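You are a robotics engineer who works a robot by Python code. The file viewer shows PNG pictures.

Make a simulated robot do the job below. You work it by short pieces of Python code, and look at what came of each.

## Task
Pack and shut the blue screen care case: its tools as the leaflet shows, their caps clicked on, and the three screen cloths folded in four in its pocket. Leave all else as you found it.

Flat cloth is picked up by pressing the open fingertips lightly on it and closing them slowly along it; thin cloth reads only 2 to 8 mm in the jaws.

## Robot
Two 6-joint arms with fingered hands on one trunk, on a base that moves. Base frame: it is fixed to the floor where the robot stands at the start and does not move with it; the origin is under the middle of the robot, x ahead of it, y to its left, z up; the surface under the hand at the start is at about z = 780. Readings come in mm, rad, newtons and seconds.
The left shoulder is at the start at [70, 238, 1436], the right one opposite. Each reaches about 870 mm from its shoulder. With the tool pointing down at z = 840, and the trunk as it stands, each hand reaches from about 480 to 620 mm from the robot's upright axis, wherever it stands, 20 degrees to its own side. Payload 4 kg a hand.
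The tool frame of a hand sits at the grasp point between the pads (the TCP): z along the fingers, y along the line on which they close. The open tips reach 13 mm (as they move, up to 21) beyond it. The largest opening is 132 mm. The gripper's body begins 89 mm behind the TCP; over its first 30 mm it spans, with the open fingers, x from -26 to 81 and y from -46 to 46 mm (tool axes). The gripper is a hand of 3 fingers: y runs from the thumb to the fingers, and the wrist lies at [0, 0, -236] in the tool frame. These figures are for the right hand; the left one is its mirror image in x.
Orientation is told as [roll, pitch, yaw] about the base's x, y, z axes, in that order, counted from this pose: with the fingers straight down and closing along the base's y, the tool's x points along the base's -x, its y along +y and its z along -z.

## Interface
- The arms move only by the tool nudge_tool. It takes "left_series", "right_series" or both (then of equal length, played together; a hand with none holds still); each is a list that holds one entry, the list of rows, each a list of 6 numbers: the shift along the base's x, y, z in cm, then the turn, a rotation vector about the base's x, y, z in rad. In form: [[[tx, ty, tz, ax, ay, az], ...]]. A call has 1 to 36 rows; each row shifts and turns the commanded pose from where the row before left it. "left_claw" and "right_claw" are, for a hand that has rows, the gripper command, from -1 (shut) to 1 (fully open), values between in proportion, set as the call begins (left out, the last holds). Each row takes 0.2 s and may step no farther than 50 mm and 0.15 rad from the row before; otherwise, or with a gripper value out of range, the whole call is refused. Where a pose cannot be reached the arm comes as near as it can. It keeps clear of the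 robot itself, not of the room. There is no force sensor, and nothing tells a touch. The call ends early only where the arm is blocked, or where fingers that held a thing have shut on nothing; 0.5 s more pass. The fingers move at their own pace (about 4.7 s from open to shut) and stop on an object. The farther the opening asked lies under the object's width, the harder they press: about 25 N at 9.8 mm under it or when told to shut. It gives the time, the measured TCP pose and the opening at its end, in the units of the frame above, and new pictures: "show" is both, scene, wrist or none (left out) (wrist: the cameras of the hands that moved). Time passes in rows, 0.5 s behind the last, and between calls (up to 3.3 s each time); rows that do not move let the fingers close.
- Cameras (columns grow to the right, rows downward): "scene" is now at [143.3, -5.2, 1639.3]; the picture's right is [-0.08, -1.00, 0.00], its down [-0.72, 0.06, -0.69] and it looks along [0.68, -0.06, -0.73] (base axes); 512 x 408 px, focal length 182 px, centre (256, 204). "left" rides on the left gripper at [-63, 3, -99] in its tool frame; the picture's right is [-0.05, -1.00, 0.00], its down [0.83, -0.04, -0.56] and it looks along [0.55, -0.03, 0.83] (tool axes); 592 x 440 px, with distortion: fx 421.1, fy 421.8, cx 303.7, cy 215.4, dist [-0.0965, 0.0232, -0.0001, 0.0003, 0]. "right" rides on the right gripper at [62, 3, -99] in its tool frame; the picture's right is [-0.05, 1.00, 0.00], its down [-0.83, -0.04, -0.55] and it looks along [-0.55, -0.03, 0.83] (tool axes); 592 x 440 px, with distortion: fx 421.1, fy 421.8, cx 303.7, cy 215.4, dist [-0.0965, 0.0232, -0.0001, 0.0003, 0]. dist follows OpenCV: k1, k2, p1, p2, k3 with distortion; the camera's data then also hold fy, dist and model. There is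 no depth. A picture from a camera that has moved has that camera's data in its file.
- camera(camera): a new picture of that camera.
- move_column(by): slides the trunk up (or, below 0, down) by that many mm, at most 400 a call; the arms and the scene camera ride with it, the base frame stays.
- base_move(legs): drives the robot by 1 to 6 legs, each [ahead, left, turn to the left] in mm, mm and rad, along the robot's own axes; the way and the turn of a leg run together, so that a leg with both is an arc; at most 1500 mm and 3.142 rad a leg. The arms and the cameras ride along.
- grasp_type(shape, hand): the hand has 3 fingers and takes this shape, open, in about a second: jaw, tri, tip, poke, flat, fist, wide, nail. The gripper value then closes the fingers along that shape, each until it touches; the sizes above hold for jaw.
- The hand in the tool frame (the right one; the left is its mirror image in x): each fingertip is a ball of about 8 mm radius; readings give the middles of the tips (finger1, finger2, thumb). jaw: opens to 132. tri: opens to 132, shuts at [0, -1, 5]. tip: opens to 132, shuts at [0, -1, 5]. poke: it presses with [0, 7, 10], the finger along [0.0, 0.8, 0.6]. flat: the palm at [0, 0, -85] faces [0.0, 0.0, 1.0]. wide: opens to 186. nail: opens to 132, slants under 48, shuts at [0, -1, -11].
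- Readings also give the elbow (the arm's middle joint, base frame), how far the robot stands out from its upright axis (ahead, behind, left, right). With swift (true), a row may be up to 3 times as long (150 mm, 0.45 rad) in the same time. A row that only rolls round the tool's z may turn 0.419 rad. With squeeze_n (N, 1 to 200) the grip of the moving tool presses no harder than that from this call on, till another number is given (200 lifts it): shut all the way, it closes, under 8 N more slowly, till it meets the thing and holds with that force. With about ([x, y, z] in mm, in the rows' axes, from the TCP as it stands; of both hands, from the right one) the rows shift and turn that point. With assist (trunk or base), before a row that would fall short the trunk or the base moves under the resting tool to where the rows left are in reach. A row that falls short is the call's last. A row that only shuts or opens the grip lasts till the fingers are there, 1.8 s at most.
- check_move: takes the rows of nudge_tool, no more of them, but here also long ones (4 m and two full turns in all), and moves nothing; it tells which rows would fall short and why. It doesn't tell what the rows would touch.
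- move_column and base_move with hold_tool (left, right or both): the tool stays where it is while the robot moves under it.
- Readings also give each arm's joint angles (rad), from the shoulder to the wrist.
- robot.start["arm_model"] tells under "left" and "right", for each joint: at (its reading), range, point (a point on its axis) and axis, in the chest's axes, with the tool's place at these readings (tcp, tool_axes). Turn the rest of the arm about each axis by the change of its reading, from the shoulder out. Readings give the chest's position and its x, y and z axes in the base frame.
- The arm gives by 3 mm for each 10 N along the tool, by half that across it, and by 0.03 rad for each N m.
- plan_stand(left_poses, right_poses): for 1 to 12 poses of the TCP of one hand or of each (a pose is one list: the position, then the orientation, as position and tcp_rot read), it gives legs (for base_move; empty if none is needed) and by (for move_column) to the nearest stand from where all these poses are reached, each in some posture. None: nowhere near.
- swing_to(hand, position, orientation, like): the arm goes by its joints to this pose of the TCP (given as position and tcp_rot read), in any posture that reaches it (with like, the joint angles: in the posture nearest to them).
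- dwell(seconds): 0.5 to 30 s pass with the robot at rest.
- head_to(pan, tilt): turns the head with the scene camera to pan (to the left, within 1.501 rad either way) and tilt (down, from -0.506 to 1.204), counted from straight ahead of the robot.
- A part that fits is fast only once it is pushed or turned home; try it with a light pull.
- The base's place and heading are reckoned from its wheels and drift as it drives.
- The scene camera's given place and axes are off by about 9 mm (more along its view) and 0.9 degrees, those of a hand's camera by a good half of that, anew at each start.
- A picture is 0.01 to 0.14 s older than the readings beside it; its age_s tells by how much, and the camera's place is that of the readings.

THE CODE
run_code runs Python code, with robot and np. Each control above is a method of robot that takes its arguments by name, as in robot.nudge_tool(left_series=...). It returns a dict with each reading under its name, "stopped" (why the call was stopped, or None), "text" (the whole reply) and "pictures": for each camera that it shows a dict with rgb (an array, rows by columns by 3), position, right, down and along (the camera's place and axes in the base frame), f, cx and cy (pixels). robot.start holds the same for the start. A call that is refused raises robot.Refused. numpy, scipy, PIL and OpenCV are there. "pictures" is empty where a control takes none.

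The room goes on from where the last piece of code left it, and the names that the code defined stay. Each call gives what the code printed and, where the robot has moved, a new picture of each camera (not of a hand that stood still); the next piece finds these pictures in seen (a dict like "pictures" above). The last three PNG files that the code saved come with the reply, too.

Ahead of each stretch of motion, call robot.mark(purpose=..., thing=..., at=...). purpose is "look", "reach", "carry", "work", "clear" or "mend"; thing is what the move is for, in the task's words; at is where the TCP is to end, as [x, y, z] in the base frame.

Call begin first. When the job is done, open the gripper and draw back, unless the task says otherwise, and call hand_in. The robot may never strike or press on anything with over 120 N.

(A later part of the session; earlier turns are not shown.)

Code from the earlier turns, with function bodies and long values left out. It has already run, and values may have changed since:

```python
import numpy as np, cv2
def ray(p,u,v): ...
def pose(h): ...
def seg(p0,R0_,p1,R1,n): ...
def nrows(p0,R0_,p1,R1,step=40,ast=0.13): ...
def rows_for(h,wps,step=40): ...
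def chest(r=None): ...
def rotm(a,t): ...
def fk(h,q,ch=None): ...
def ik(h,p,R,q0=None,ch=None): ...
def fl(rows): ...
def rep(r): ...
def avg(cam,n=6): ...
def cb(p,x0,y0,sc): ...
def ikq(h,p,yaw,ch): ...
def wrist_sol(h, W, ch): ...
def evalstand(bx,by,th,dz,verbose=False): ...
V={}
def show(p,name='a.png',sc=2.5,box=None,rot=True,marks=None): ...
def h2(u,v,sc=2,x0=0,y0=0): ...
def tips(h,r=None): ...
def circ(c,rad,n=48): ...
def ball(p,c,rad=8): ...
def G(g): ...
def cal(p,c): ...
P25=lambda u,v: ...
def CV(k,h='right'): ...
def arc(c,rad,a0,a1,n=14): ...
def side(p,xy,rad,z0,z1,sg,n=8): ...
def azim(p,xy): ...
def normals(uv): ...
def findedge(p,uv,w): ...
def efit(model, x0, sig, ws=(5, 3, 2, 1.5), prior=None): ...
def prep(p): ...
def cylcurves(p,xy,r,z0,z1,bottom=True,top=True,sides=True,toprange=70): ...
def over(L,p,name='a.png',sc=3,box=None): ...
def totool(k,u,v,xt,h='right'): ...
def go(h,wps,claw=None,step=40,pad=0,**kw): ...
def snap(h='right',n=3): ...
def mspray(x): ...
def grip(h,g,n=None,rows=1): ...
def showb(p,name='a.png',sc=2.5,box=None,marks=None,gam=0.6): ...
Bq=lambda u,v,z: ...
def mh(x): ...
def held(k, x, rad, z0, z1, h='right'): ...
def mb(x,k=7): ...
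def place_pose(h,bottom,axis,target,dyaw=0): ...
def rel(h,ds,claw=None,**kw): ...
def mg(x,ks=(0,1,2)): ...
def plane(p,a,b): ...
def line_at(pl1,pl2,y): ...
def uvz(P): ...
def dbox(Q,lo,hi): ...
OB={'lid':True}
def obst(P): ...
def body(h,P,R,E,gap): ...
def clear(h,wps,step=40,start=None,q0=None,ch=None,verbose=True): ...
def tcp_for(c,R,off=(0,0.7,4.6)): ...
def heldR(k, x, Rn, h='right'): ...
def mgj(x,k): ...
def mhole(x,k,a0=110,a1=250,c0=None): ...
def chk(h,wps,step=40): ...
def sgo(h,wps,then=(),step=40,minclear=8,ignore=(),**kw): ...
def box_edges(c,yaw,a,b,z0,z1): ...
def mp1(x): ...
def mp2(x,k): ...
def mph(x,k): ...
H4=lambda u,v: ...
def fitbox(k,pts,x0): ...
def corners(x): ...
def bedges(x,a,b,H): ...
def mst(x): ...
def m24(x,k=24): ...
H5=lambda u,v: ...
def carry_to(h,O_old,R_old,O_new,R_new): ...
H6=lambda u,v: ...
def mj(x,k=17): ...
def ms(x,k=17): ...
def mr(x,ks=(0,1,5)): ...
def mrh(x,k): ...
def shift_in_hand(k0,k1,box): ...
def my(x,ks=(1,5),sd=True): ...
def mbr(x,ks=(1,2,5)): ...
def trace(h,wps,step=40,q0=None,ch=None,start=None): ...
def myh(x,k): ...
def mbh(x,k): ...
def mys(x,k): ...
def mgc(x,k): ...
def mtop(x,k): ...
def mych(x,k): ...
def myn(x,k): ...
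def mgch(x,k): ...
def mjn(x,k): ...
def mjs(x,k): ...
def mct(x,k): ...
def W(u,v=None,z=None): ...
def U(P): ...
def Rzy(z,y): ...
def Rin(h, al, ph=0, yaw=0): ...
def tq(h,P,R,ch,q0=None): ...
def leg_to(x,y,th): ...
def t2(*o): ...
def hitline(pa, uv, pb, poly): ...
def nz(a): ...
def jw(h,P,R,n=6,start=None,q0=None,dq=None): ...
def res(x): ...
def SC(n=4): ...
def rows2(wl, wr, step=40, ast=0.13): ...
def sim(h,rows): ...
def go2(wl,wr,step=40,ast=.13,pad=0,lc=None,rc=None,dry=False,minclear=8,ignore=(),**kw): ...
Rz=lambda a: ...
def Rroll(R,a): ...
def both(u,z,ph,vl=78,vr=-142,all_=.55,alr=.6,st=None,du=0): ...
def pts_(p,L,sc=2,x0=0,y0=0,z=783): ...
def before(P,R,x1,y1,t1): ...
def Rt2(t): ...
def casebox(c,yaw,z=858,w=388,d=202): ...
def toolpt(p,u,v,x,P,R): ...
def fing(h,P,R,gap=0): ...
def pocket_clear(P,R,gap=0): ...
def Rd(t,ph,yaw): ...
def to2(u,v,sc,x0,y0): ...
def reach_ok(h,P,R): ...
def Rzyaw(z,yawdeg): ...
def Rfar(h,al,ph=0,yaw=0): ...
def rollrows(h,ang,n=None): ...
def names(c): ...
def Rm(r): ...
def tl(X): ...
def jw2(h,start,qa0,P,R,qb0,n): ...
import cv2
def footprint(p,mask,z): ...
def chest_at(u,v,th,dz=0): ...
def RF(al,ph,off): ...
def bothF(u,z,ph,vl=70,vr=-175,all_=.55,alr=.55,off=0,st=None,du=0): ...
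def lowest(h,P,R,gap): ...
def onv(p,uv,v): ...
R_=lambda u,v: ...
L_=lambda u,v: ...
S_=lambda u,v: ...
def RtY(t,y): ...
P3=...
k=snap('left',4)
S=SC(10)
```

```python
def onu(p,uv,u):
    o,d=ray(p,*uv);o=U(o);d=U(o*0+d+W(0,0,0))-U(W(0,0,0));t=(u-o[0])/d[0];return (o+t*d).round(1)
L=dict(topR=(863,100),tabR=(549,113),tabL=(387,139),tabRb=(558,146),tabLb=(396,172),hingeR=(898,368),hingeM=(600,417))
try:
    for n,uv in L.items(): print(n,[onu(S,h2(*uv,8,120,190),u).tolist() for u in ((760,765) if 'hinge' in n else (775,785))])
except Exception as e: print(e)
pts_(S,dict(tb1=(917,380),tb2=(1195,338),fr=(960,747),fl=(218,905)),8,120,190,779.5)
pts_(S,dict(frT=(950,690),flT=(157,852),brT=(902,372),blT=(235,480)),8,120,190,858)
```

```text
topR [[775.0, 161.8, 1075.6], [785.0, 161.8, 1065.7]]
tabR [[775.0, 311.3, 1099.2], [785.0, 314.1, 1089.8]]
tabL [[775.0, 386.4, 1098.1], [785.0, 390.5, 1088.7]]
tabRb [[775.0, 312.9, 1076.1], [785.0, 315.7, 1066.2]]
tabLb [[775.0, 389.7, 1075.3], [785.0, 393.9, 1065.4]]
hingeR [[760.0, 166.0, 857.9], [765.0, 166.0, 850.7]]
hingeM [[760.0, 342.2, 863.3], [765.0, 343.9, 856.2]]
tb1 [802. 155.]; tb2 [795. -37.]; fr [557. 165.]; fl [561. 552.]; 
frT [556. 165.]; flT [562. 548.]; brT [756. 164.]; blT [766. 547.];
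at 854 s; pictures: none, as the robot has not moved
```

```python
def RL(a,far='fingers',yaw=0):
    s=1 if far=='fingers' else -1
    return Rz(yaw)@Rzy([np.sin(a),0,-np.cos(a)],[s*np.cos(a),0,s*np.sin(a)])
HG=np.array([761.,861.])
def arc(th,r=218,v=353): return W(HG[0]-r*np.cos(th),v,HG[1]+r*np.sin(th))
ch=chest()
for h in ('left','right'):
  for far in ('fingers','thumb'):
    for yaw in ((0,-.3) if h=='left' else (0,.3)):
        print(h,far,yaw)
        for th,a in ((1.70,.95),(1.3,1.0),(.9,1.1),(.45,1.2),(0,1.25)):
            print('   ',th,tq(h,arc(th),RL(a,far,yaw),ch))
print(robot.start['arm_model']['left'] if 0 else '')
```

```text
left fingers 0
    1.7 ([0.25, -0.04, 1.8, -0.16, -1.1, 0.13], np.float64(0.0))
    1.3 ([-0.04, -0.13, 2.09, -0.21, -1.05, 0.07], np.float64(0.0))
    0.9 ([-0.39, -0.23, 2.19, -0.22, -0.69, 0.01], np.float64(0.0))
    0.45 ([-0.6, -0.22, 2.01, -0.4, -0.2, 0.23], np.float64(0.0))
    0 ([-0.54, -0.15, 1.61, 0.49, 0.21, -0.58], np.float64(0.0))
left fingers -0.3
    1.7 ([0.25, 0.16, 1.79, 0.29, -1.09, -0.12], np.float64(0.0))
    1.3 ([-0.04, 0.18, 2.09, 0.26, -1.04, -0.06], np.float64(0.0))
    0.9 ([-0.38, 0.16, 2.19, 0.24, -0.71, -0.09], np.float64(0.0))
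    0.45 ([-0.6, 0.09, 2.02, 0.55, -0.25, -0.51], np.float64(0.0))
    0 ([-0.54, 0.05, 1.62, -0.71, 0.22, 0.69], np.float64(0.0))
left thumb 0
    1.7 ([0.25, -0.04, 1.8, -0.17, -1.1, -3.0], np.float64(1.9))
    1.3 ([-0.04, -0.09, 2.09, -0.19, -1.04, -3.0], np.float64(11.8))
    0.9 ([-0.39, -0.16, 2.17, -0.23, -0.66, -3.0], np.float64(17.3))
    0.45 ([-0.6, -0.22, 2.01, -0.4, -0.2, -2.92], np.float64(0.0))
    0 ([-0.54, -0.15, 1.61, -2.66, -0.21, -0.58], np.float64(0.0))
left thumb -0.3
    1.7 ([0.25, 0.17, 1.78, 0.3, -1.08, 3.0], np.float64(3.1))
    1.3 ([-0.04, 0.15, 2.08, 0.25, -1.03, 3.0], np.float64(13.5))
    0.9 ([-0.38, 0.14, 2.19, 0.24, -0.7, 3.0], np.float64(5.8))
    0.45 ([-0.6, 0.09, 2.02, 0.55, -0.25, 2.63], np.float64(0.0))
    0 ([-0.54, 0.05, 1.62, 2.44, -0.22, 0.69], np.float64(0.0))
right fingers 0
    1.7 ([1.15, -0.4, 0.03, 0.9, -0.48, -0.85], np.float64(170.9))
    1.3 ([0.45, -0.4, 1.03, 0.78, -0.81, -0.91], np.float64(204.3))
    0.9 ([0.07, -0.4, 1.12, 1.45, -0.71, -1.81], np.float64(208.6))
    0.45 ([0.2, -0.4, 0.33, 2.45, -0.99, -3.0], np.float64(177.4))
    0 ([0.12, -0.4, 0.35, 2.48, -0.87, -3.0], np.float64(137.7))
right fingers 0.3
    1.7 ([1.14, -0.4, 0.03, 1.03, -0.56, -1.14], np.float64(133.7))
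    1.3 ([0.5, -0.4, 0.98, 0.81, -0.91, -1.05], np.float64(166.4))
    0.9 ([0.12, -0.4, 1.19, 1.17, -0.86, -1.58], np.float64(171.9))
    0.45 ([-0.01, -0.4, 0.86, 1.86, -0.81, -2.47], np.float64(146.4))
    0 ([0.18, -0.4, 0.28, 2.35, -0.86, -3.0], np.float64(100.0))
right thumb 0
    1.7 ([1.15, -0.4, 0.03, 0.9, -0.48, 2.3], np.float64(171.0))
    1.3 ([0.45, -0.4, 1.03, 0.78, -0.81, 2.23], np.float64(204.4))
    0.9 ([0.07, -0.4, 1.12, 1.45, -0.71, 1.33], np.float64(208.7))
    0.45 ([0.35, -0.4, 0.03, 2.61, -1.13, -0.06], np.float64(174.7))
    0 ([0.26, -0.4, 0.03, 2.67, -1.04, -0.12], np.float64(133.5))
right thumb 0.3
    1.7 ([1.14, -0.4, 0.03, 1.03, -0.56, 2.01], np.float64(133.8))
    1.3 ([0.5, -0.4, 0.98, 0.81, -0.91, 2.09], np.float64(166.5))
    0.9 ([0.12, -0.4, 1.19, 1.17, -0.86, 1.57], np.float64(172.0))
    0.45 ([-0.01, -0.4, 0.86, 1.86, -0.81, 0.67], np.float64(146.4))
    0 ([0.3, -0.4, 0.03, 2.51, -0.97, -0.05], np.float64(97.6))
at 854 s; pictures: none, as the robot has not moved
```

```python
k=snap('left',12);p=CV(k,'left');im=p['rgb'].astype(float)[0:170,170:490]
g=cv2.GaussianBlur(im[...,0],(0,0),1.2);m=(im[...,0]>1.5*im[...,1])&(im[...,0]>100)
lo,hi=np.percentile(g[m],[1,99.5]);o=np.clip((g-lo)/(hi-lo),0,1)*255
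from PIL import Image
Image.fromarray(o.astype(np.uint8)).resize((1280,680),Image.BICUBIC).save('a.png')
pts_(p,dict(c=(808,293),e1=(860,150),e2=(888,0),n1=(640,282),l1=(415,240),l2=(382,0)),2,0,0,808)
showb(CV(319,'left'),'b.png',2,gam=.7)
```

```text
c [594. 405.]; e1 [639. 398.]; e2 [679. 398.]; n1 [596. 458.]; l1 [609. 525.]; l2 [673. 529.];
at 854 s; pictures: a.png, b.png
```

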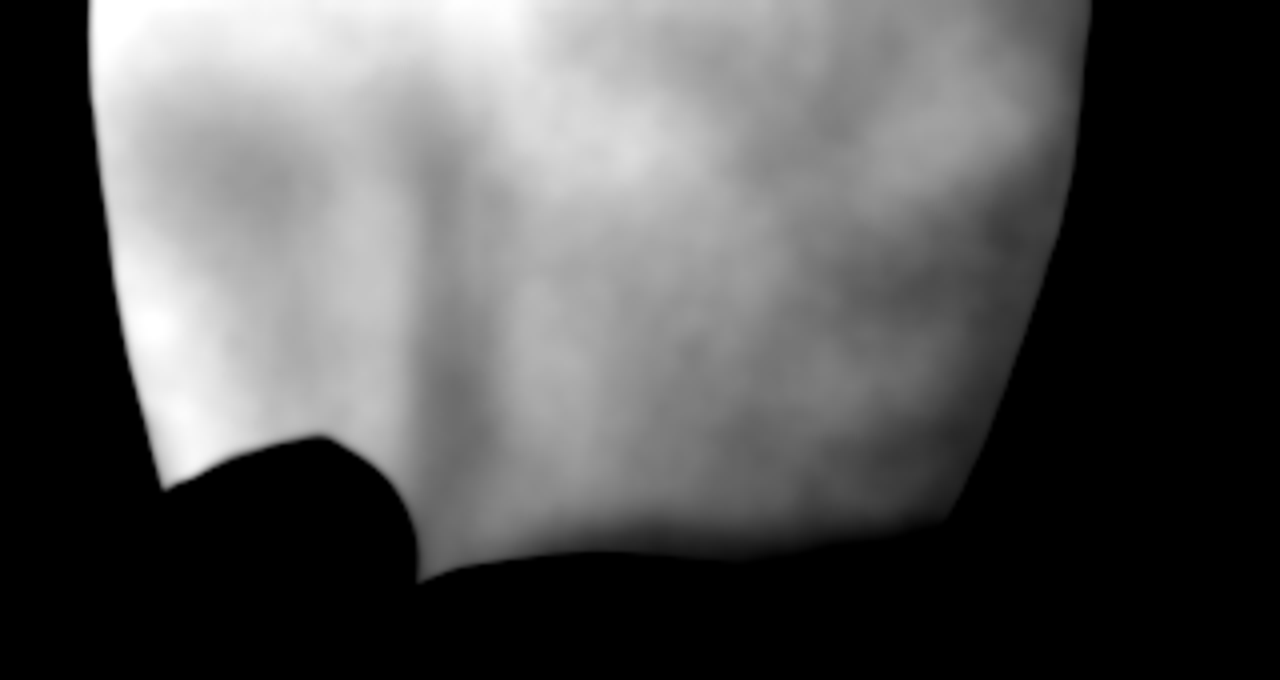

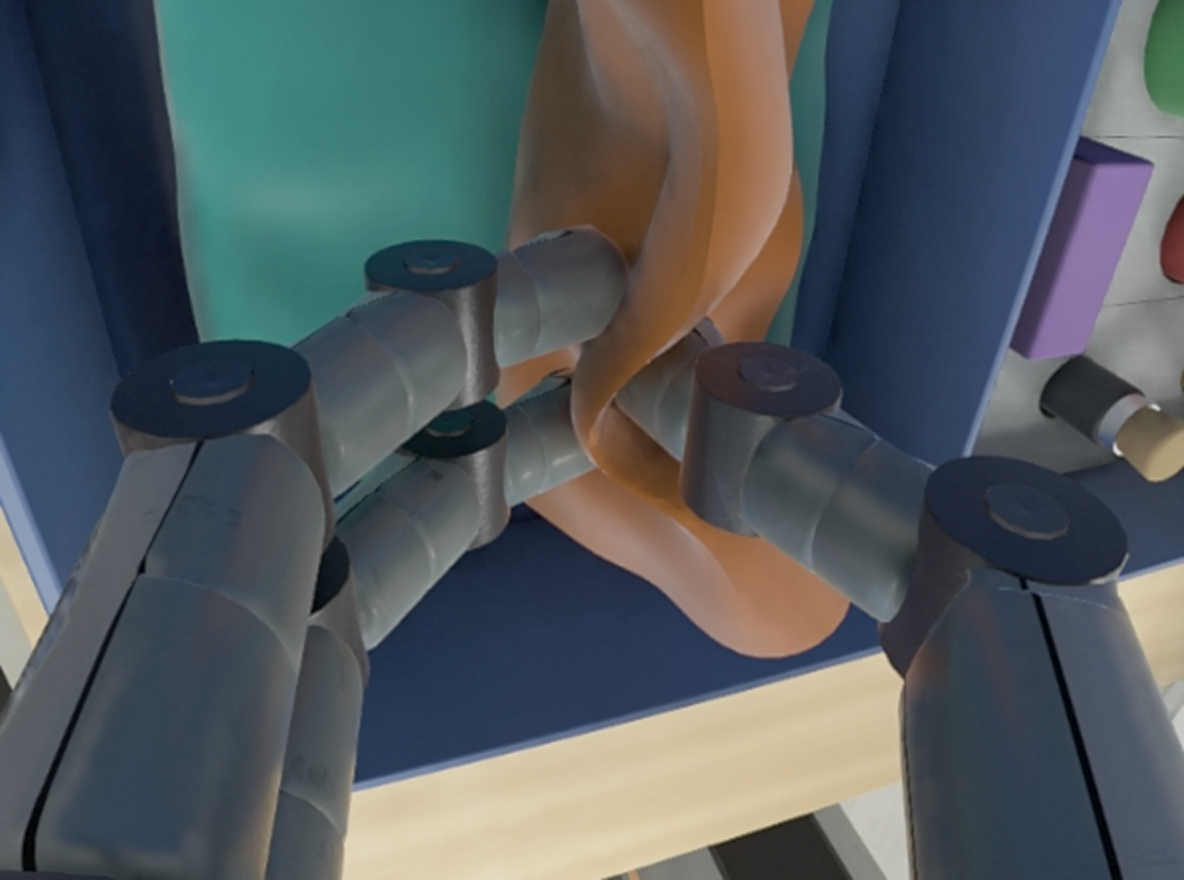

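```python
P4=[(W(628,420,955),RL(.15,'fingers',.75),35),(W(622,350,975),RL(.42,'fingers',-.05),35)]
go2(P4+[(W(680,353,1080),RL(.78)),(W(738,353,1118),RL(.95))],[None]*4,dry=True)
robot.mark(purpose='reach',thing='lid of the screen care case',at=W(738,353,1118).tolist())
go2(P4,[None]*2,lc=G(30))
k=snap('left',6);print(k);showb(CV(k,'left'),'a.png',2,gam=.7)
```

```text
left rows 19 err 0.0 q [0.16, -0.09, 2.05, -0.19, -1.27, 0.07] q1min -0.13 {}
right rows 19 err 0.0 q [-0.3, 0.44, 1.7, 1.41, -1.07, -0.57] q1min 0.44 {}
hands apart 369 
left rows 14 err 0.0 q [0.01, -0.09, 2.01, -0.12, -1.6, 0.04] q1min -0.09 {}
right rows 14 err 0.0 q [-0.3, 0.44, 1.7, 1.41, -1.07, -0.57] q1min 0.44 {}
hands apart 369 
left [648.2, 298.3, 974.7] [0.422, 0.003, -1.702] gap 29.1 | right [460.7, -90.9, 894.9] [0.749, 0.689, -1.251] gap 23.0 | t 857.7 stopped None
322
at 858 s; pictures: scene, left, a.png
```

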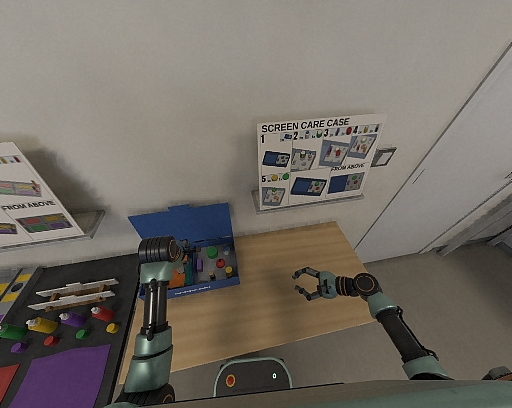

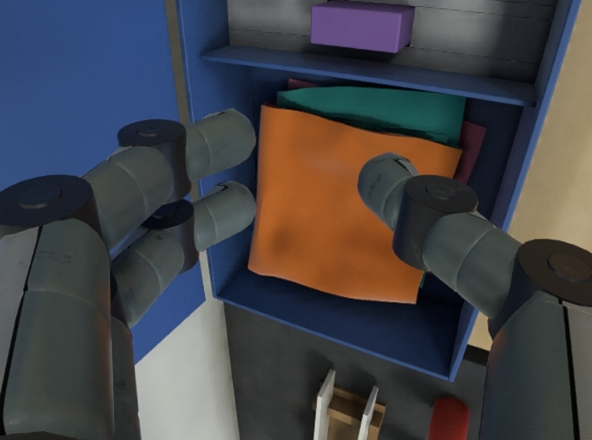

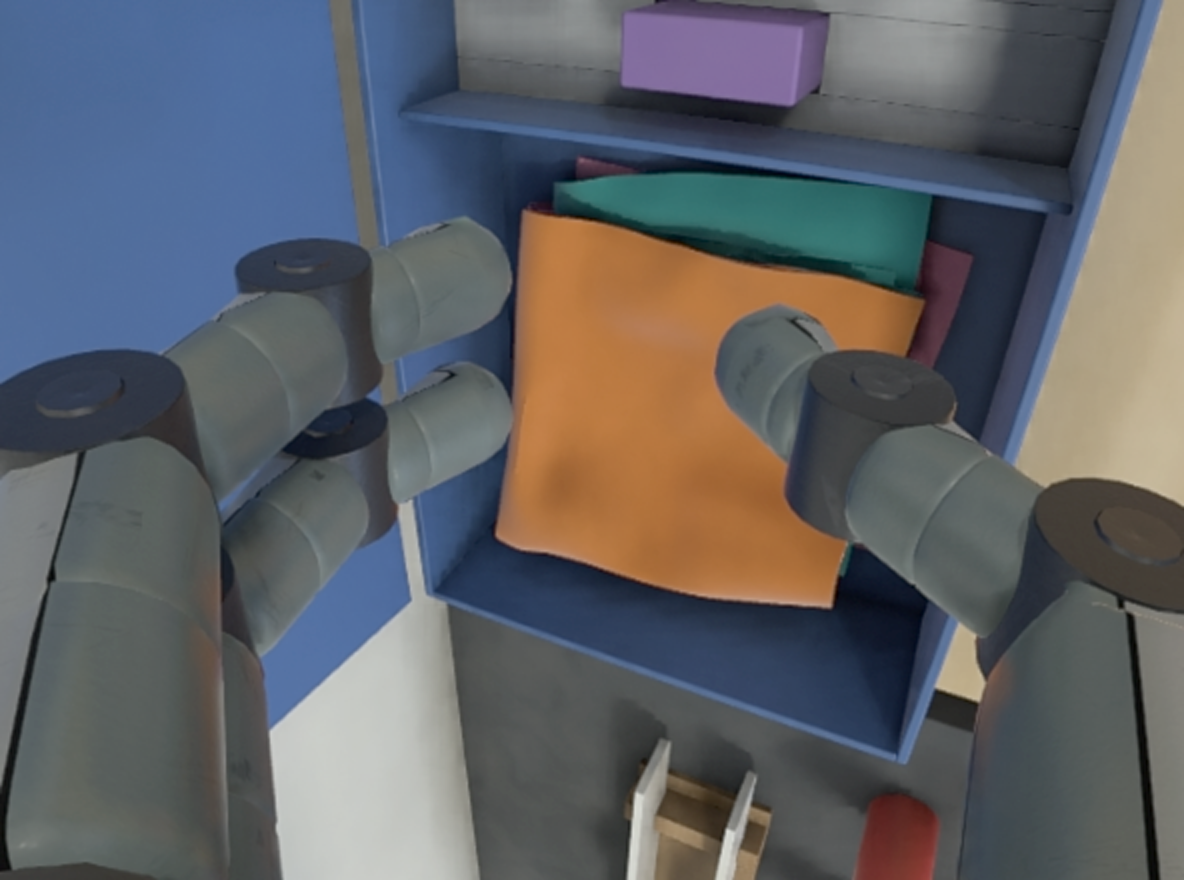

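```python
k=snap('left',12);p=CV(k,'left');showb(p,'a.png',5,(245,65,500,200),gam=.55)
print('nearR',t2((k,923,298),(321,808,293)))
print('farR',t2((k,524,210),(S,*to2(855,125,20,145,248))))
print('nearL',t2((k,833,607),(S,*to2(145,800,20,145,248))))
print('farL',t2((k,497,537),(S,*to2(200,175,20,145,248))))
pts_(p,dict(fl=(905,762),bl=(428,592),b2=(352,0),f2=(1163,0),f3=(1020,455)),2,0,0,858)
for z in (860,865,870): pts_(p,dict(lidL=(411,600),lid2=(330,0)),2,0,0,z)
pts_(p,dict(w1=(448,605),w2=(478,878)),2,0,0,779.5)
```

```text
nearR (array([587.9, 401. , 796.7]), [0.5, 0.5])
farR (array([715.2, 378.9, 838. ]), [3.0, 3.0])
nearL (array([596. , 517.6, 828.3]), [2.7, 2.7])
farL (array([741.1, 530. , 829.8]), [1.8, 1.8])
fl [556. 551.]; bl [758. 545.]; b2 [754. 314.]; f2 [551. 304.]; f3 [552. 416.]; 
lidL [767. 552.]; lid2 [761. 314.]; 
lidL [763. 546.]; lid2 [756. 313.]; 
lidL [758. 539.]; lid2 [752. 313.]; 
w1 [812. 645.]; w2 [824. 962.];
at 858 s; pictures: a.png
```

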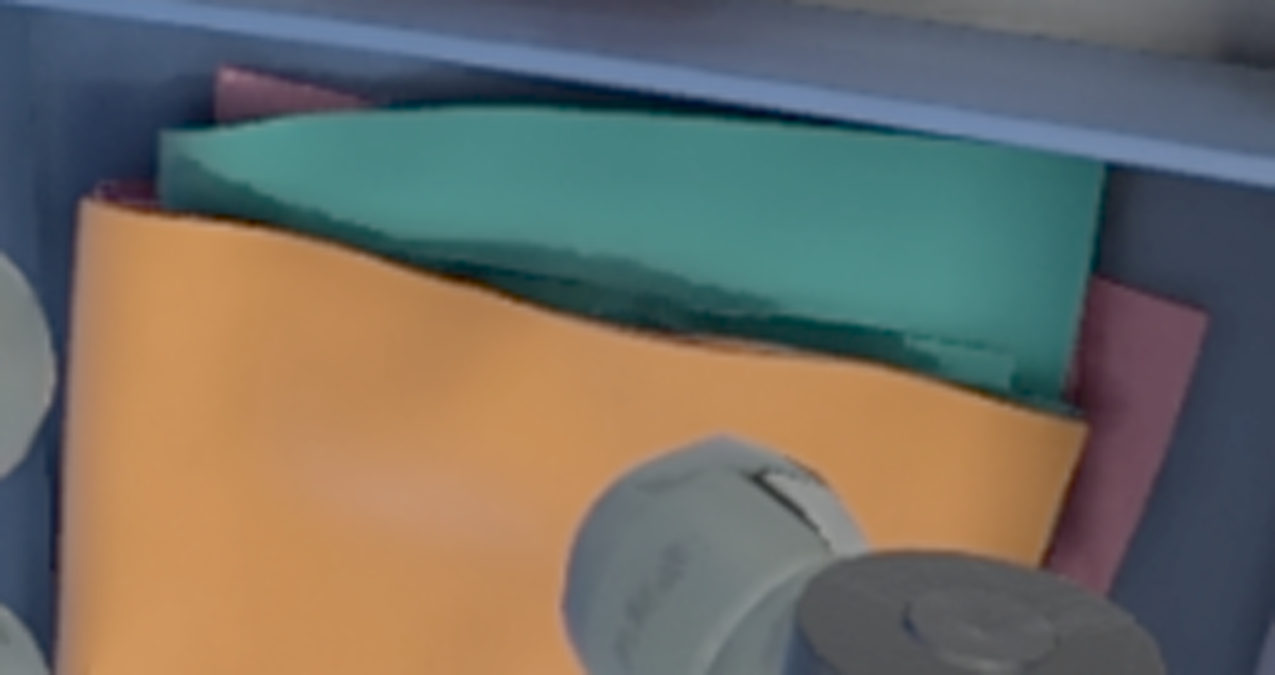

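```python
ks=[q for q in sorted(V) if q>=296 and q<=316]
print(ks,[V[q].get('hand') for q in ks])
T=[]
for q in ks:
    im=(255*(V[q]['rgb']/255.)**.7).astype(np.uint8);im=cv2.resize(im,(296,220),interpolation=cv2.INTER_AREA).copy()
    cv2.putText(im,str(q)+V[q].get('hand','r')[0],(4,18),0,.6,(255,255,0),2);T.append(im)
while len(T)%5:T.append(T[0]*0)
Image.fromarray(np.vstack([np.hstack(T[i:i+5]) for i in range(0,len(T),5)])).save('a.png')
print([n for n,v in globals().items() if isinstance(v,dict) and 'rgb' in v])
```

```text
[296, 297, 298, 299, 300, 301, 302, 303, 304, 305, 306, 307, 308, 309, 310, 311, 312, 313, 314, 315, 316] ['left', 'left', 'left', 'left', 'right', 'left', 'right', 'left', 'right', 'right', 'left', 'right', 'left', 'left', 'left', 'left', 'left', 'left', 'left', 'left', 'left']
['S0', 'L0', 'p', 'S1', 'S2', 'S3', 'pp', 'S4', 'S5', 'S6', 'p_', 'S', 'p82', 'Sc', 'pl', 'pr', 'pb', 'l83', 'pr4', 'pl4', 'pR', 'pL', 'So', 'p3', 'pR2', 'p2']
at 858 s; pictures: a.png
```

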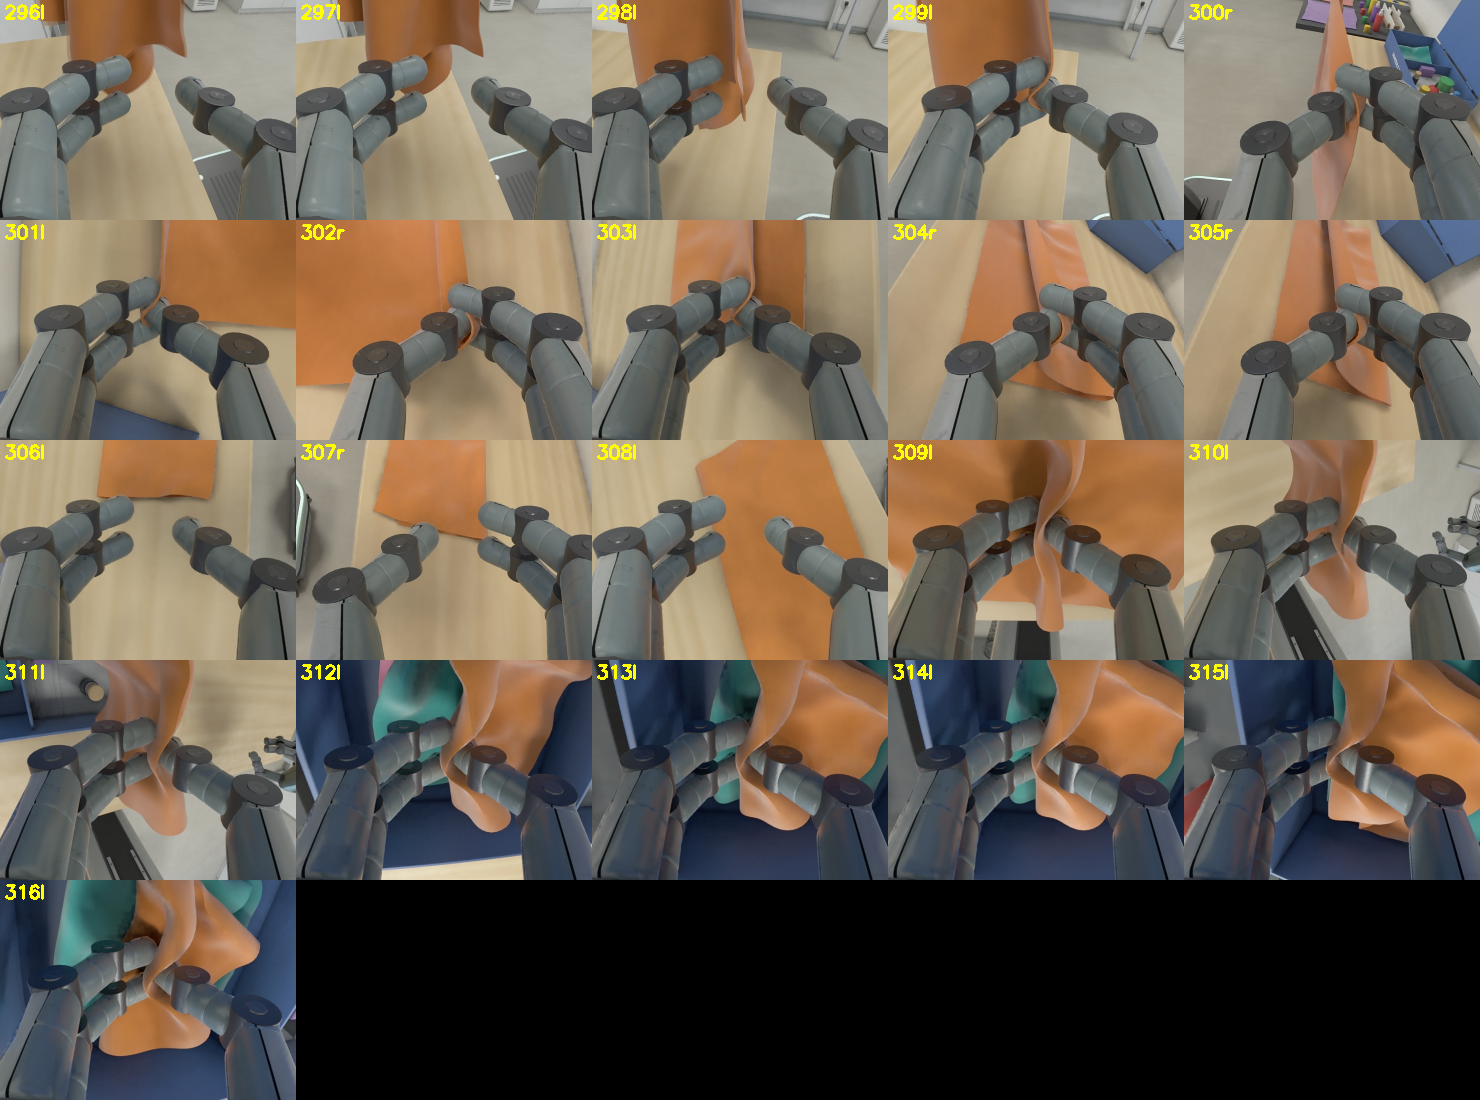

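```python
pts_(CV(306,'left'),dict(a=(98*4,(497-440)*4),b=(212*4,(500-440)*4)),2,0,0,784)
pts_(CV(307,'right'),dict(a=((374-296)*4,(513-440)*4),b=((485-296)*4,(540-440)*4)),2,0,0,784)
showb(CV(315,'left'),'a.png',5,(260,280,480,400),gam=.6)
showb(CV(308,'left'),'b.png',2,gam=.7)
showb(p,'c.png',5,(230,200,460,330),gam=.6)
```

```text
a [484.  64.]; b [341.  80.]; 
a [ 316. -193.]; b [ 458. -206.];
at 858 s; pictures: a.png, b.png, c.png
```

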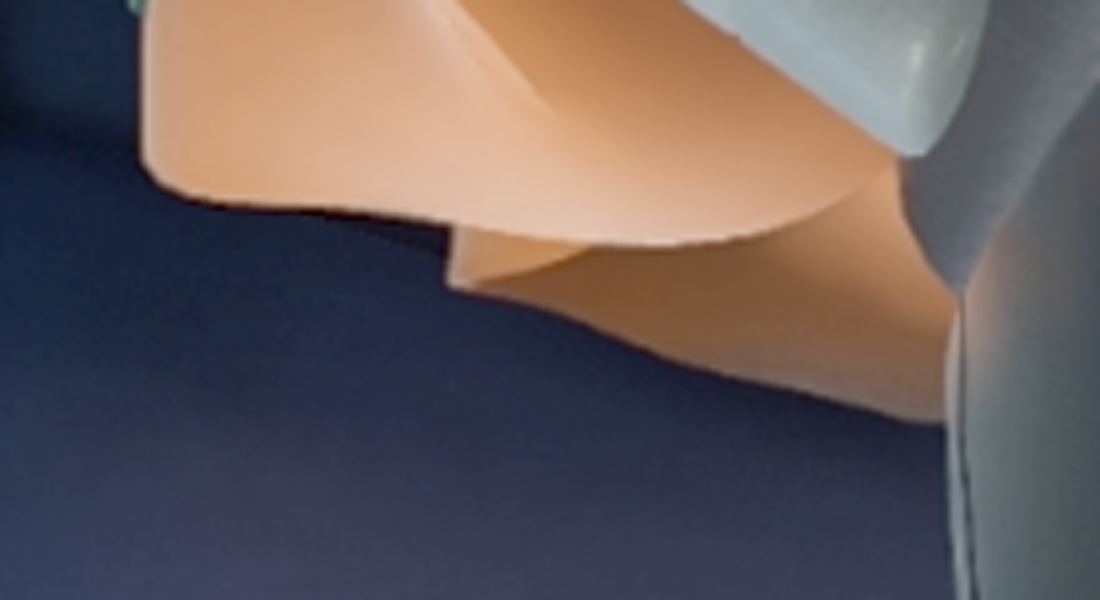

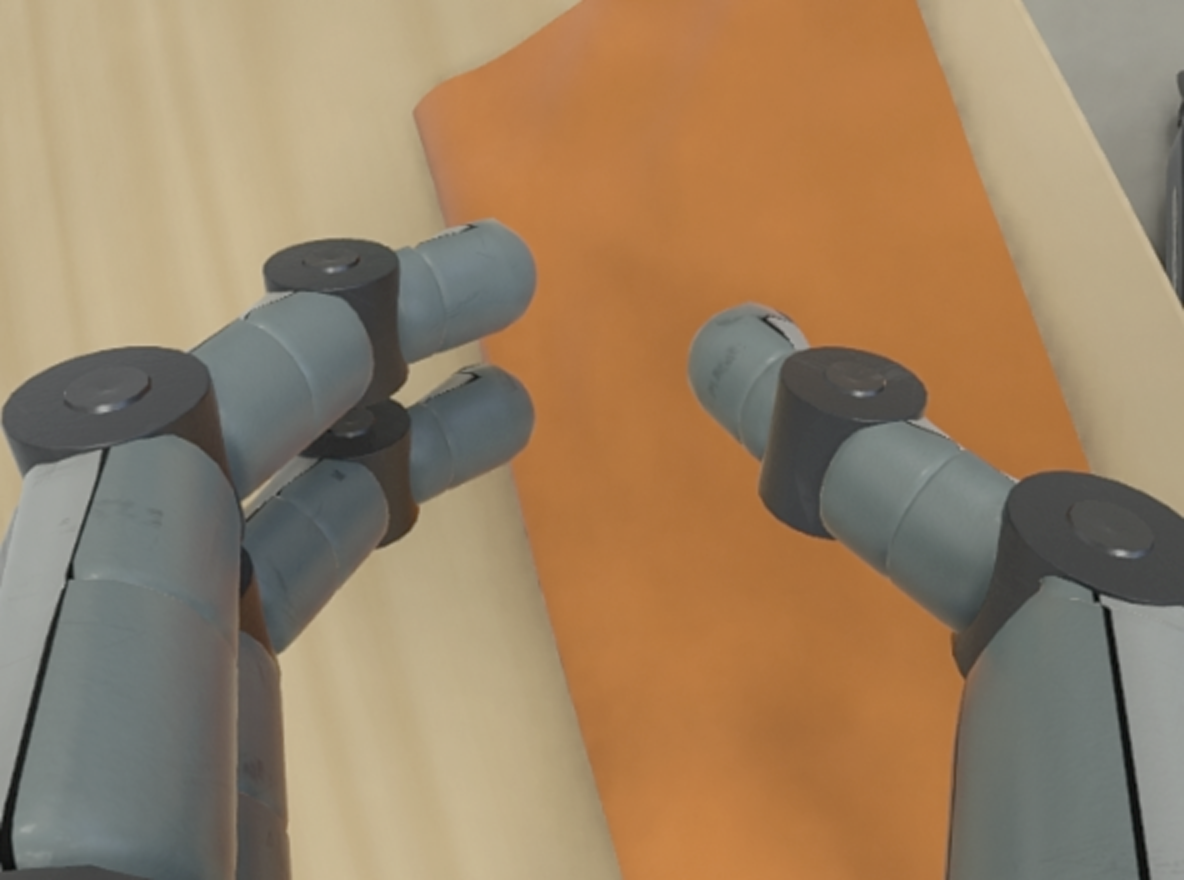

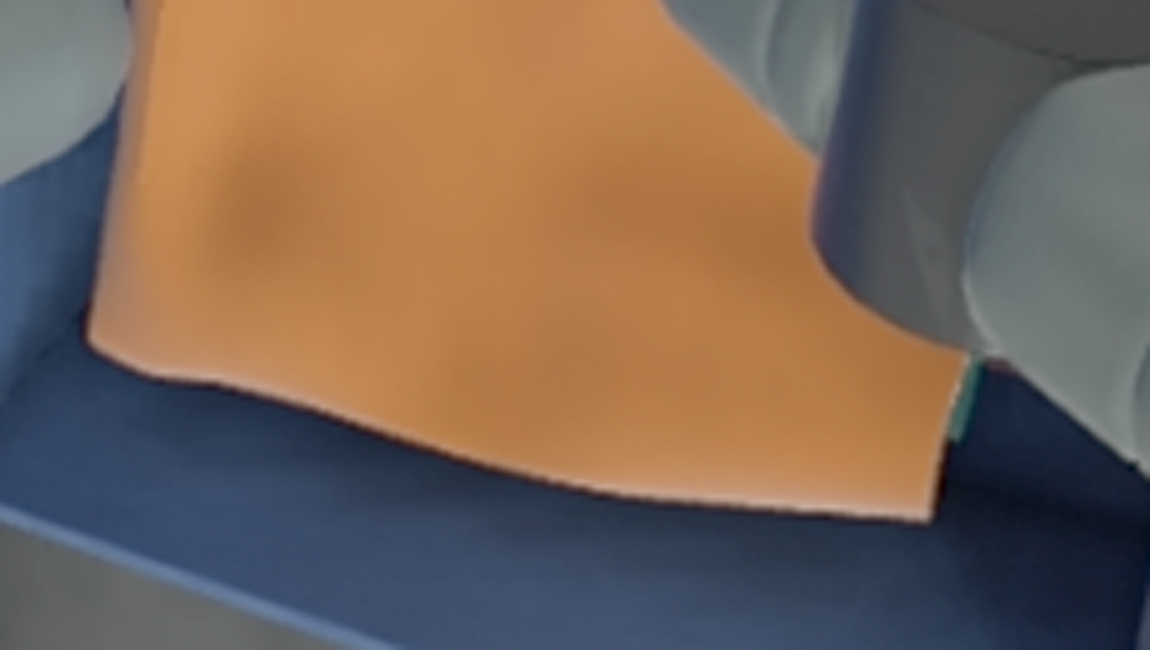

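```python
p1=CV(321,'left')
poly=[to2(x,y,20,145,248) for x,y in ((145,797),(230,792),(330,795),(400,803),(470,808),(560,797),(650,783),(720,770),(785,757))]
for uv in ((550,295),(580,287),(620,282),(660,283),(700,287),(750,291),(800,293)):
    try: print(uv,hitline(p1,uv,S,poly))
    except Exception as e: print(e)
poly=[(524,210),(600,223),(640,230),(700,250),(745,263),(800,269),(845,276),(880,286),(923,298)]
for uv in ((888,5),(884,60),(875,110),(860,155),(845,200),(828,245),(810,288)):
    try: print('tail',uv,hitline(p1,uv,p,poly))
    except Exception as e: print(e)
```

```text
(550, 295) (array([595.9, 486. , 817. ]), np.float64(0.0))
(580, 287) (array([595.1, 476.7, 809.5]), np.float64(0.0))
(620, 282) (array([593.7, 463.8, 802.4]), np.float64(0.0))
(660, 283) (array([592.9, 451. , 800.9]), np.float64(0.0))
(700, 287) (array([592. , 438.2, 801.4]), np.float64(0.1))
(750, 291) (array([591. , 421.9, 801.6]), np.float64(0.0))
(800, 293) (array([590.6, 405.3, 801.6]), np.float64(0.0))
tail (888, 5) (array([676.6, 394.4, 799.4]), np.float64(0.1))
tail (884, 60) (array([662.9, 394.5, 804.4]), np.float64(0.1))
tail (875, 110) (array([649.7, 395.1, 806.6]), np.float64(0.5))
tail (860, 155) (array([636.3, 396. , 804.6]), np.float64(0.2))
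tail (845, 200) (array([621.7, 396.6, 801.7]), np.float64(0.3))
tail (828, 245) (array([606.1, 398.2, 799.2]), np.float64(0.1))
tail (810, 288) (array([590.5, 400.7, 797.4]), np.float64(0.2))
at 858 s; pictures: none, as the robot has not moved
```

```python
robot.mark(purpose='reach',thing='lid of the screen care case',at=W(735,353,1112).tolist())
go2([(W(668,353,1062),RL(.75),35),(W(735,353,1112),RL(.95),30)],[None]*2,pad=1)
k=snap('left',6);print(k);showb(CV(k,'left'),'a.png',2,gam=.7)
S2_=SC(6);showb(S2_,'c.png',8,(120,180,270,300))
```

```text
left rows 7 err 0.0 q [0.14, -0.09, 2.05, -0.18, -1.25, 0.08] q1min -0.13 {}
right rows 7 err 0.0 q [-0.3, 0.44, 1.7, 1.41, -1.07, -0.57] q1min 0.44 {}
hands apart 378 
left [761.4, 292.6, 1112.7] [0.948, -0.003, -1.655] gap 29.1 | right [460.4, -90.9, 895.0] [0.749, 0.689, -1.251] gap 23.0 | t 859.6 stopped None
324
at 860 s; pictures: scene, left, a.png, c.png
```

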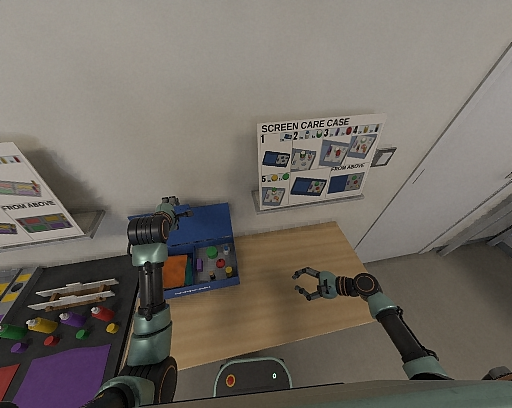

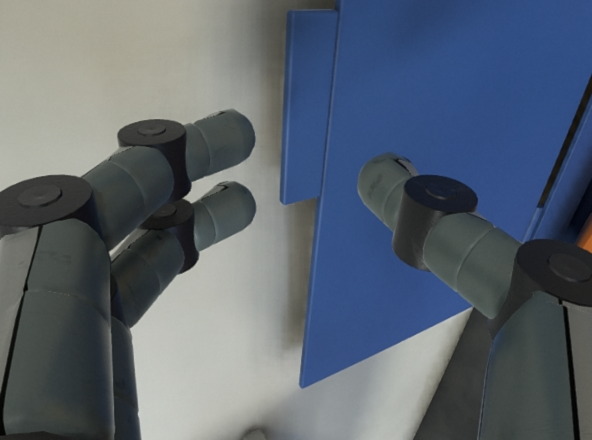

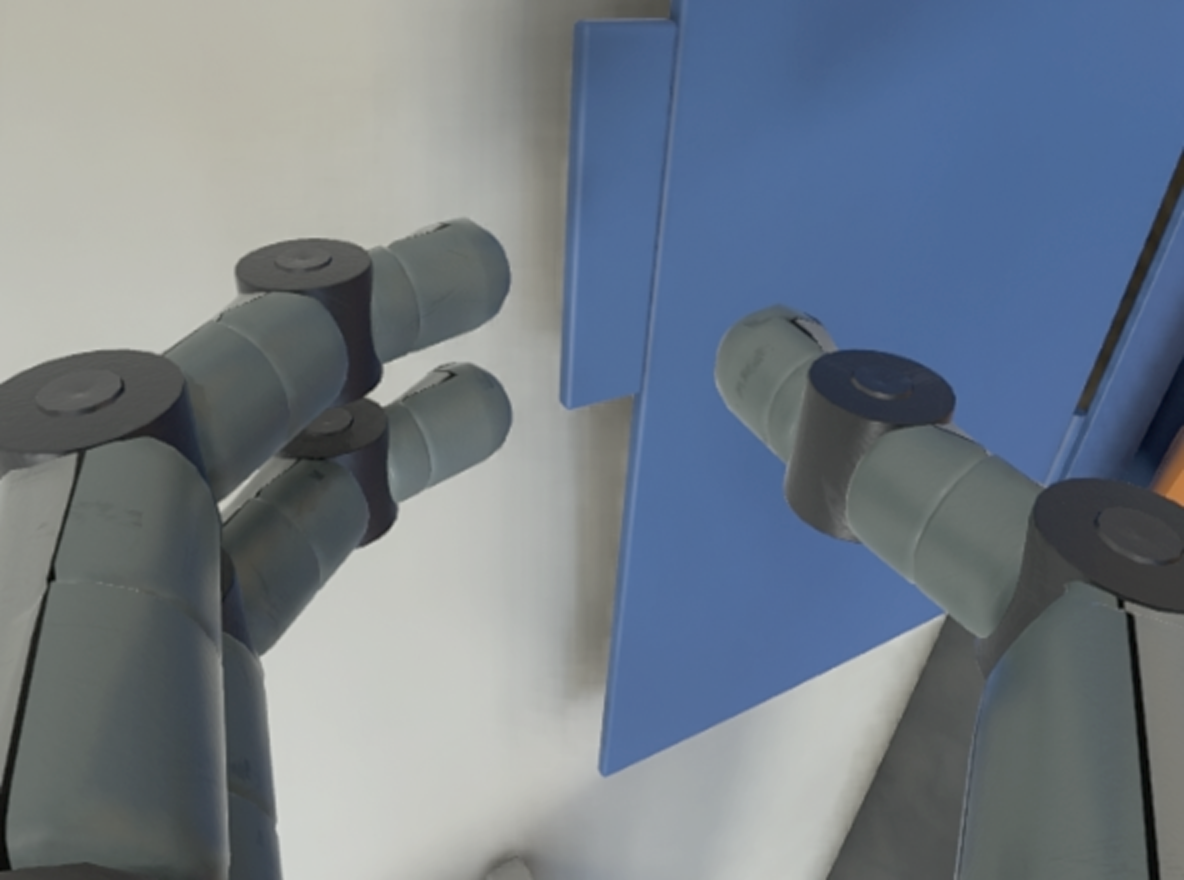

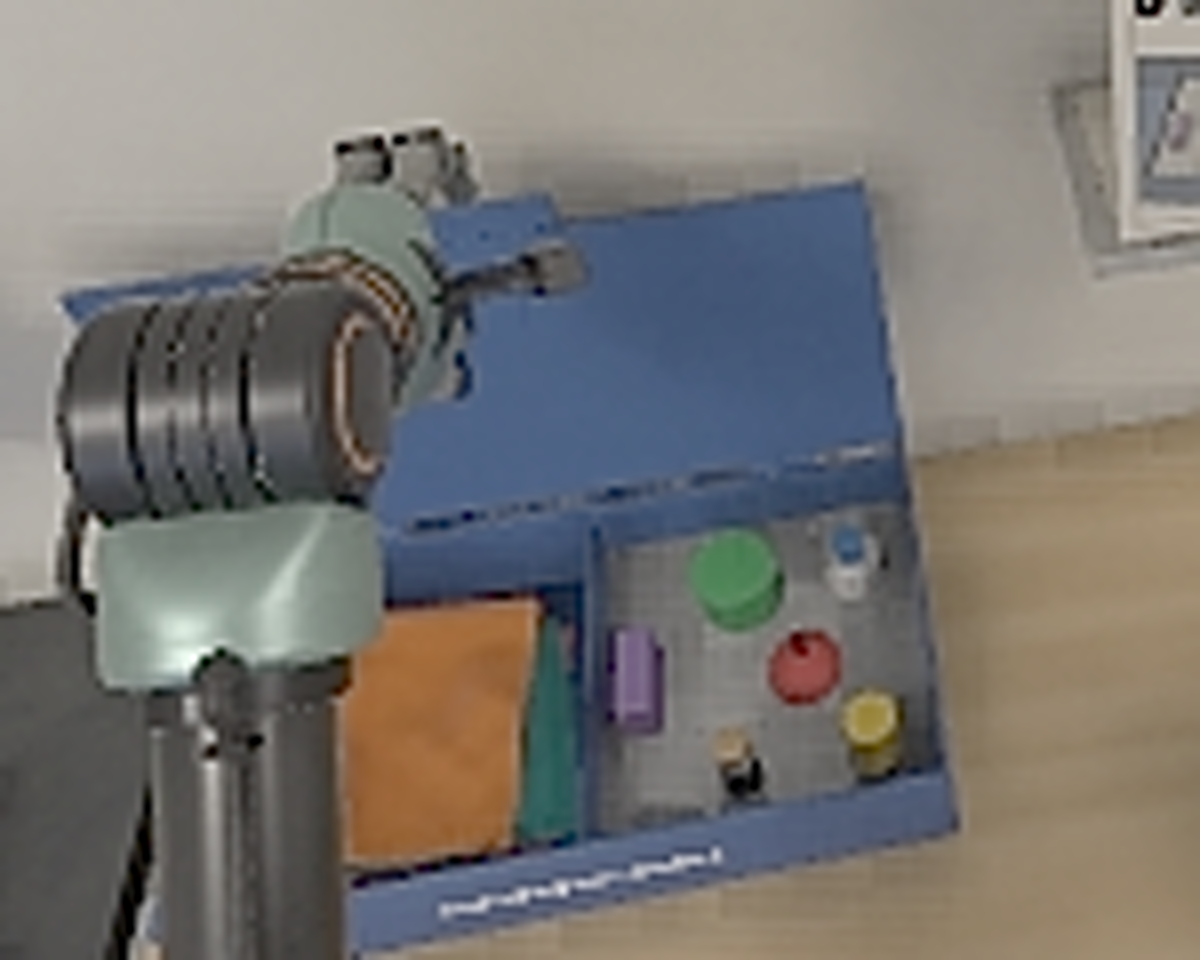

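```python
p4=CV(k,'left')
sc=lambda x,y:(S,*to2(x,y,8,120,190))
print('tabR',t2((k,580,21),sc(549,113)));print('tabL',t2((k,566,407),sc(387,139)))
print('tabRb',t2((k,672,20),sc(558,146)));print('tabLb',t2((k,637,394),sc(396,172)))
print('lidTL',t2((k,603,774),(S2_,*to2(59,298,8,120,180))))
# lid's left edge seen in picture 323 and now
for uv in ((606,774),(750,706),(940,617)): print('ledge',hitline(p4,uv,p,[(411,600),(272,724),(100,877)]))
# wall line at the neighbouring table's back edge
for z in (779.5,):
    pts_(p4,dict(w1=(945,620),w2=(828,878)),2,0,0,z)
print(tips('left') if 'tips' in globals() else '')
print([U(t).round(1) for t in tips('left')] )
showb(p4,'a.png',6,(250,0,380,220),gam=.8)
# earlier wrist pictures that may show the gap behind the lid
showb(CV(318,'right'),'b.png',5,(400,0,592,150),gam=.7)
pts_(CV(318,'right'),dict(case=(937,28),w1=(985,5),w2=(1078,365)),2,0,0,779.5)
```

```text
tabR (array([ 798.8,  316.6, 1075.9]), [1.5, 1.5])
tabL (array([ 785. ,  391.6, 1086.8]), [1.5, 1.5])
tabRb (array([ 783.6,  314.4, 1066.1]), [1.6, 1.6])
tabLb (array([ 780.8,  392.4, 1069. ]), [0.5, 0.5])
lidTL (array([ 785.6,  547.2, 1067.1]), [1.1, 1.1])
ledge (array([874.3, 721.3, 990.4]), np.float64(76.2))
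ledge (array([ 769.8,  531.8, 1014.4]), np.float64(0.1))
ledge (array([757.2, 530.6, 921.2]), np.float64(0.1))
w1 [812. 663.]; w2 [820. 986.]; 
[[ 779.   279.  1128.1]
 [ 780.9  303.5 1128.1]
 [ 750.6  293.9 1090.9]]
[array([ 753.9,  341.1, 1128.1]), array([ 753.7,  365.7, 1128.1]), array([ 724.4,  353.7, 1090.9])]
case [756. 166.]; w1 [809. 194.]; w2 [796. -10.];
at 860 s; pictures: a.png, b.png
```

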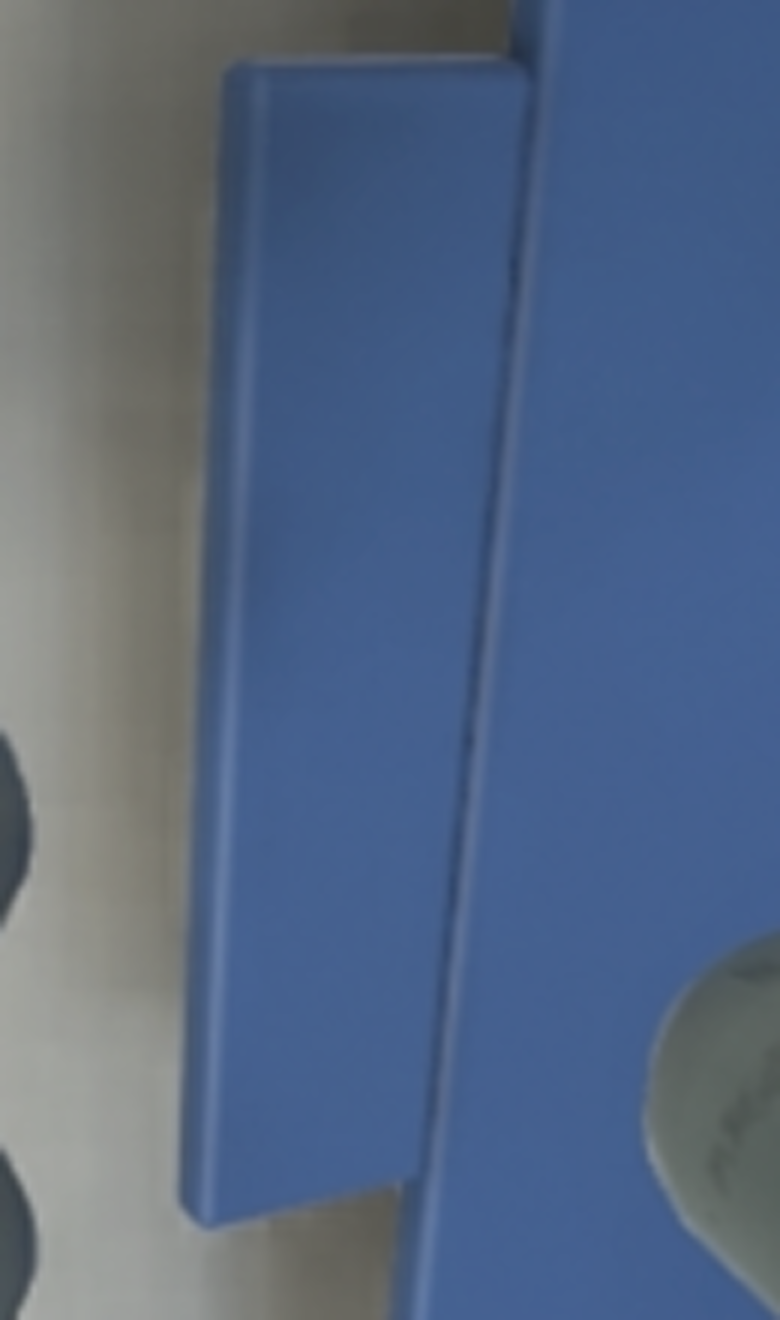

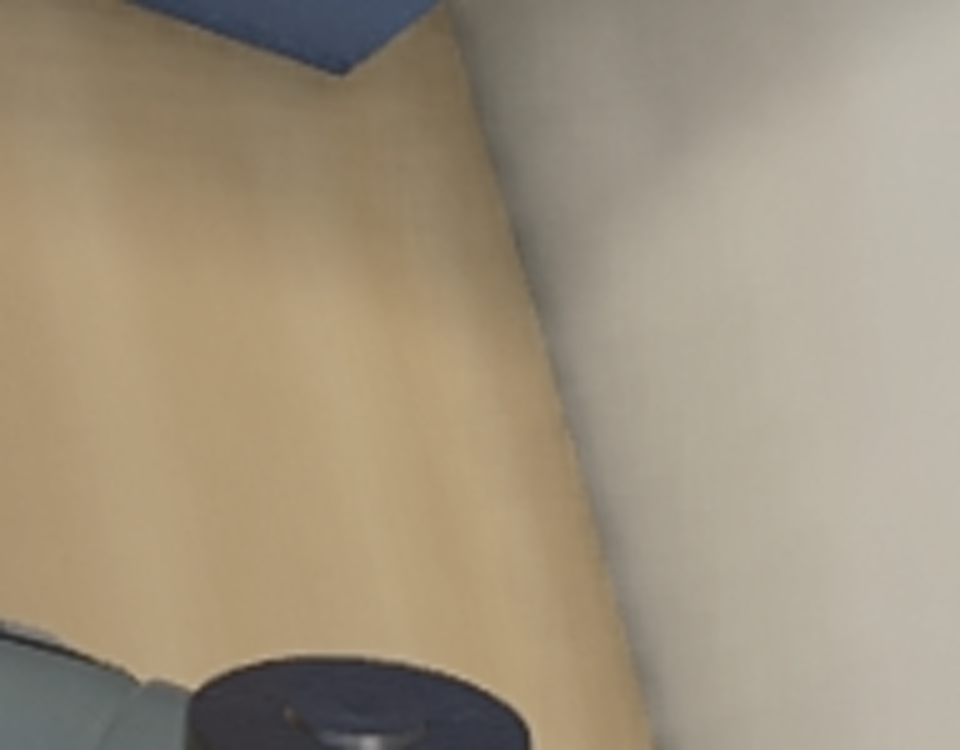

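```python
P0,R0=pose('left');fo=R0.T@(np.mean(tips('left')[:2],axis=0)-P0);to_=R0.T@(tips('left')[2]-P0);print(fo,to_)
HG=np.array([760.,861.])
def lidpose(th,a,yaw=0,d=10.5,v=353,rmax=219,rT=221):
    D=fo[1]-to_[1];r=min(rmax,rT-D*np.cos(th+a)*np.cos(yaw))
    f=W(HG[0]-r*np.cos(th)+d*np.sin(th),v,HG[1]+r*np.sin(th)+d*np.cos(th));R=RL(a,'fingers',yaw)
    return f-R@fo,R
Pa,Ra=lidpose(np.radians(96.4),.95);print(U(Pa),U(Pa+Ra@fo),U(Pa+Ra@to_))
go2([(Pa+[-6,0,38],Ra,25),(Pa+[0,0,22],Ra,12),(Pa,Ra,8)],[None]*3,ignore=('lid','wall'),pad=1)
k=snap('left',6);print(k);showb(CV(k,'left'),'a.png',2,gam=.7);print([U(t).round(1) for t in tips('left')])
```

```text
[ 0.2 23.3  6.1] [  0.5 -24.    3.9]
[ 776.3  352.8 1062. ] [ 794.8  353.  1077.5] [ 765.5  353.3 1040.2]
left rows 8 err 0.0 q [0.19, -0.05, 1.82, -0.17, -1.07, 0.13] q1min -0.07 {'wall': (10, 3, 6)}
right rows 8 err 0.0 q [-0.3, 0.44, 1.7, 1.41, -1.07, -0.57] q1min 0.44 {}
hands apart 397 
left [802.6, 288.9, 1061.6] [0.948, -0.003, -1.655] gap 29.1 | right [460.7, -90.9, 894.8] [0.749, 0.689, -1.251] gap 23.0 | t 861.6 stopped None
325
[array([ 795.2,  340.8, 1077. ]), array([ 795.2,  365.7, 1077.1]), array([ 765.8,  353.4, 1039.8])]
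at 862 s; pictures: scene, left, a.png
```

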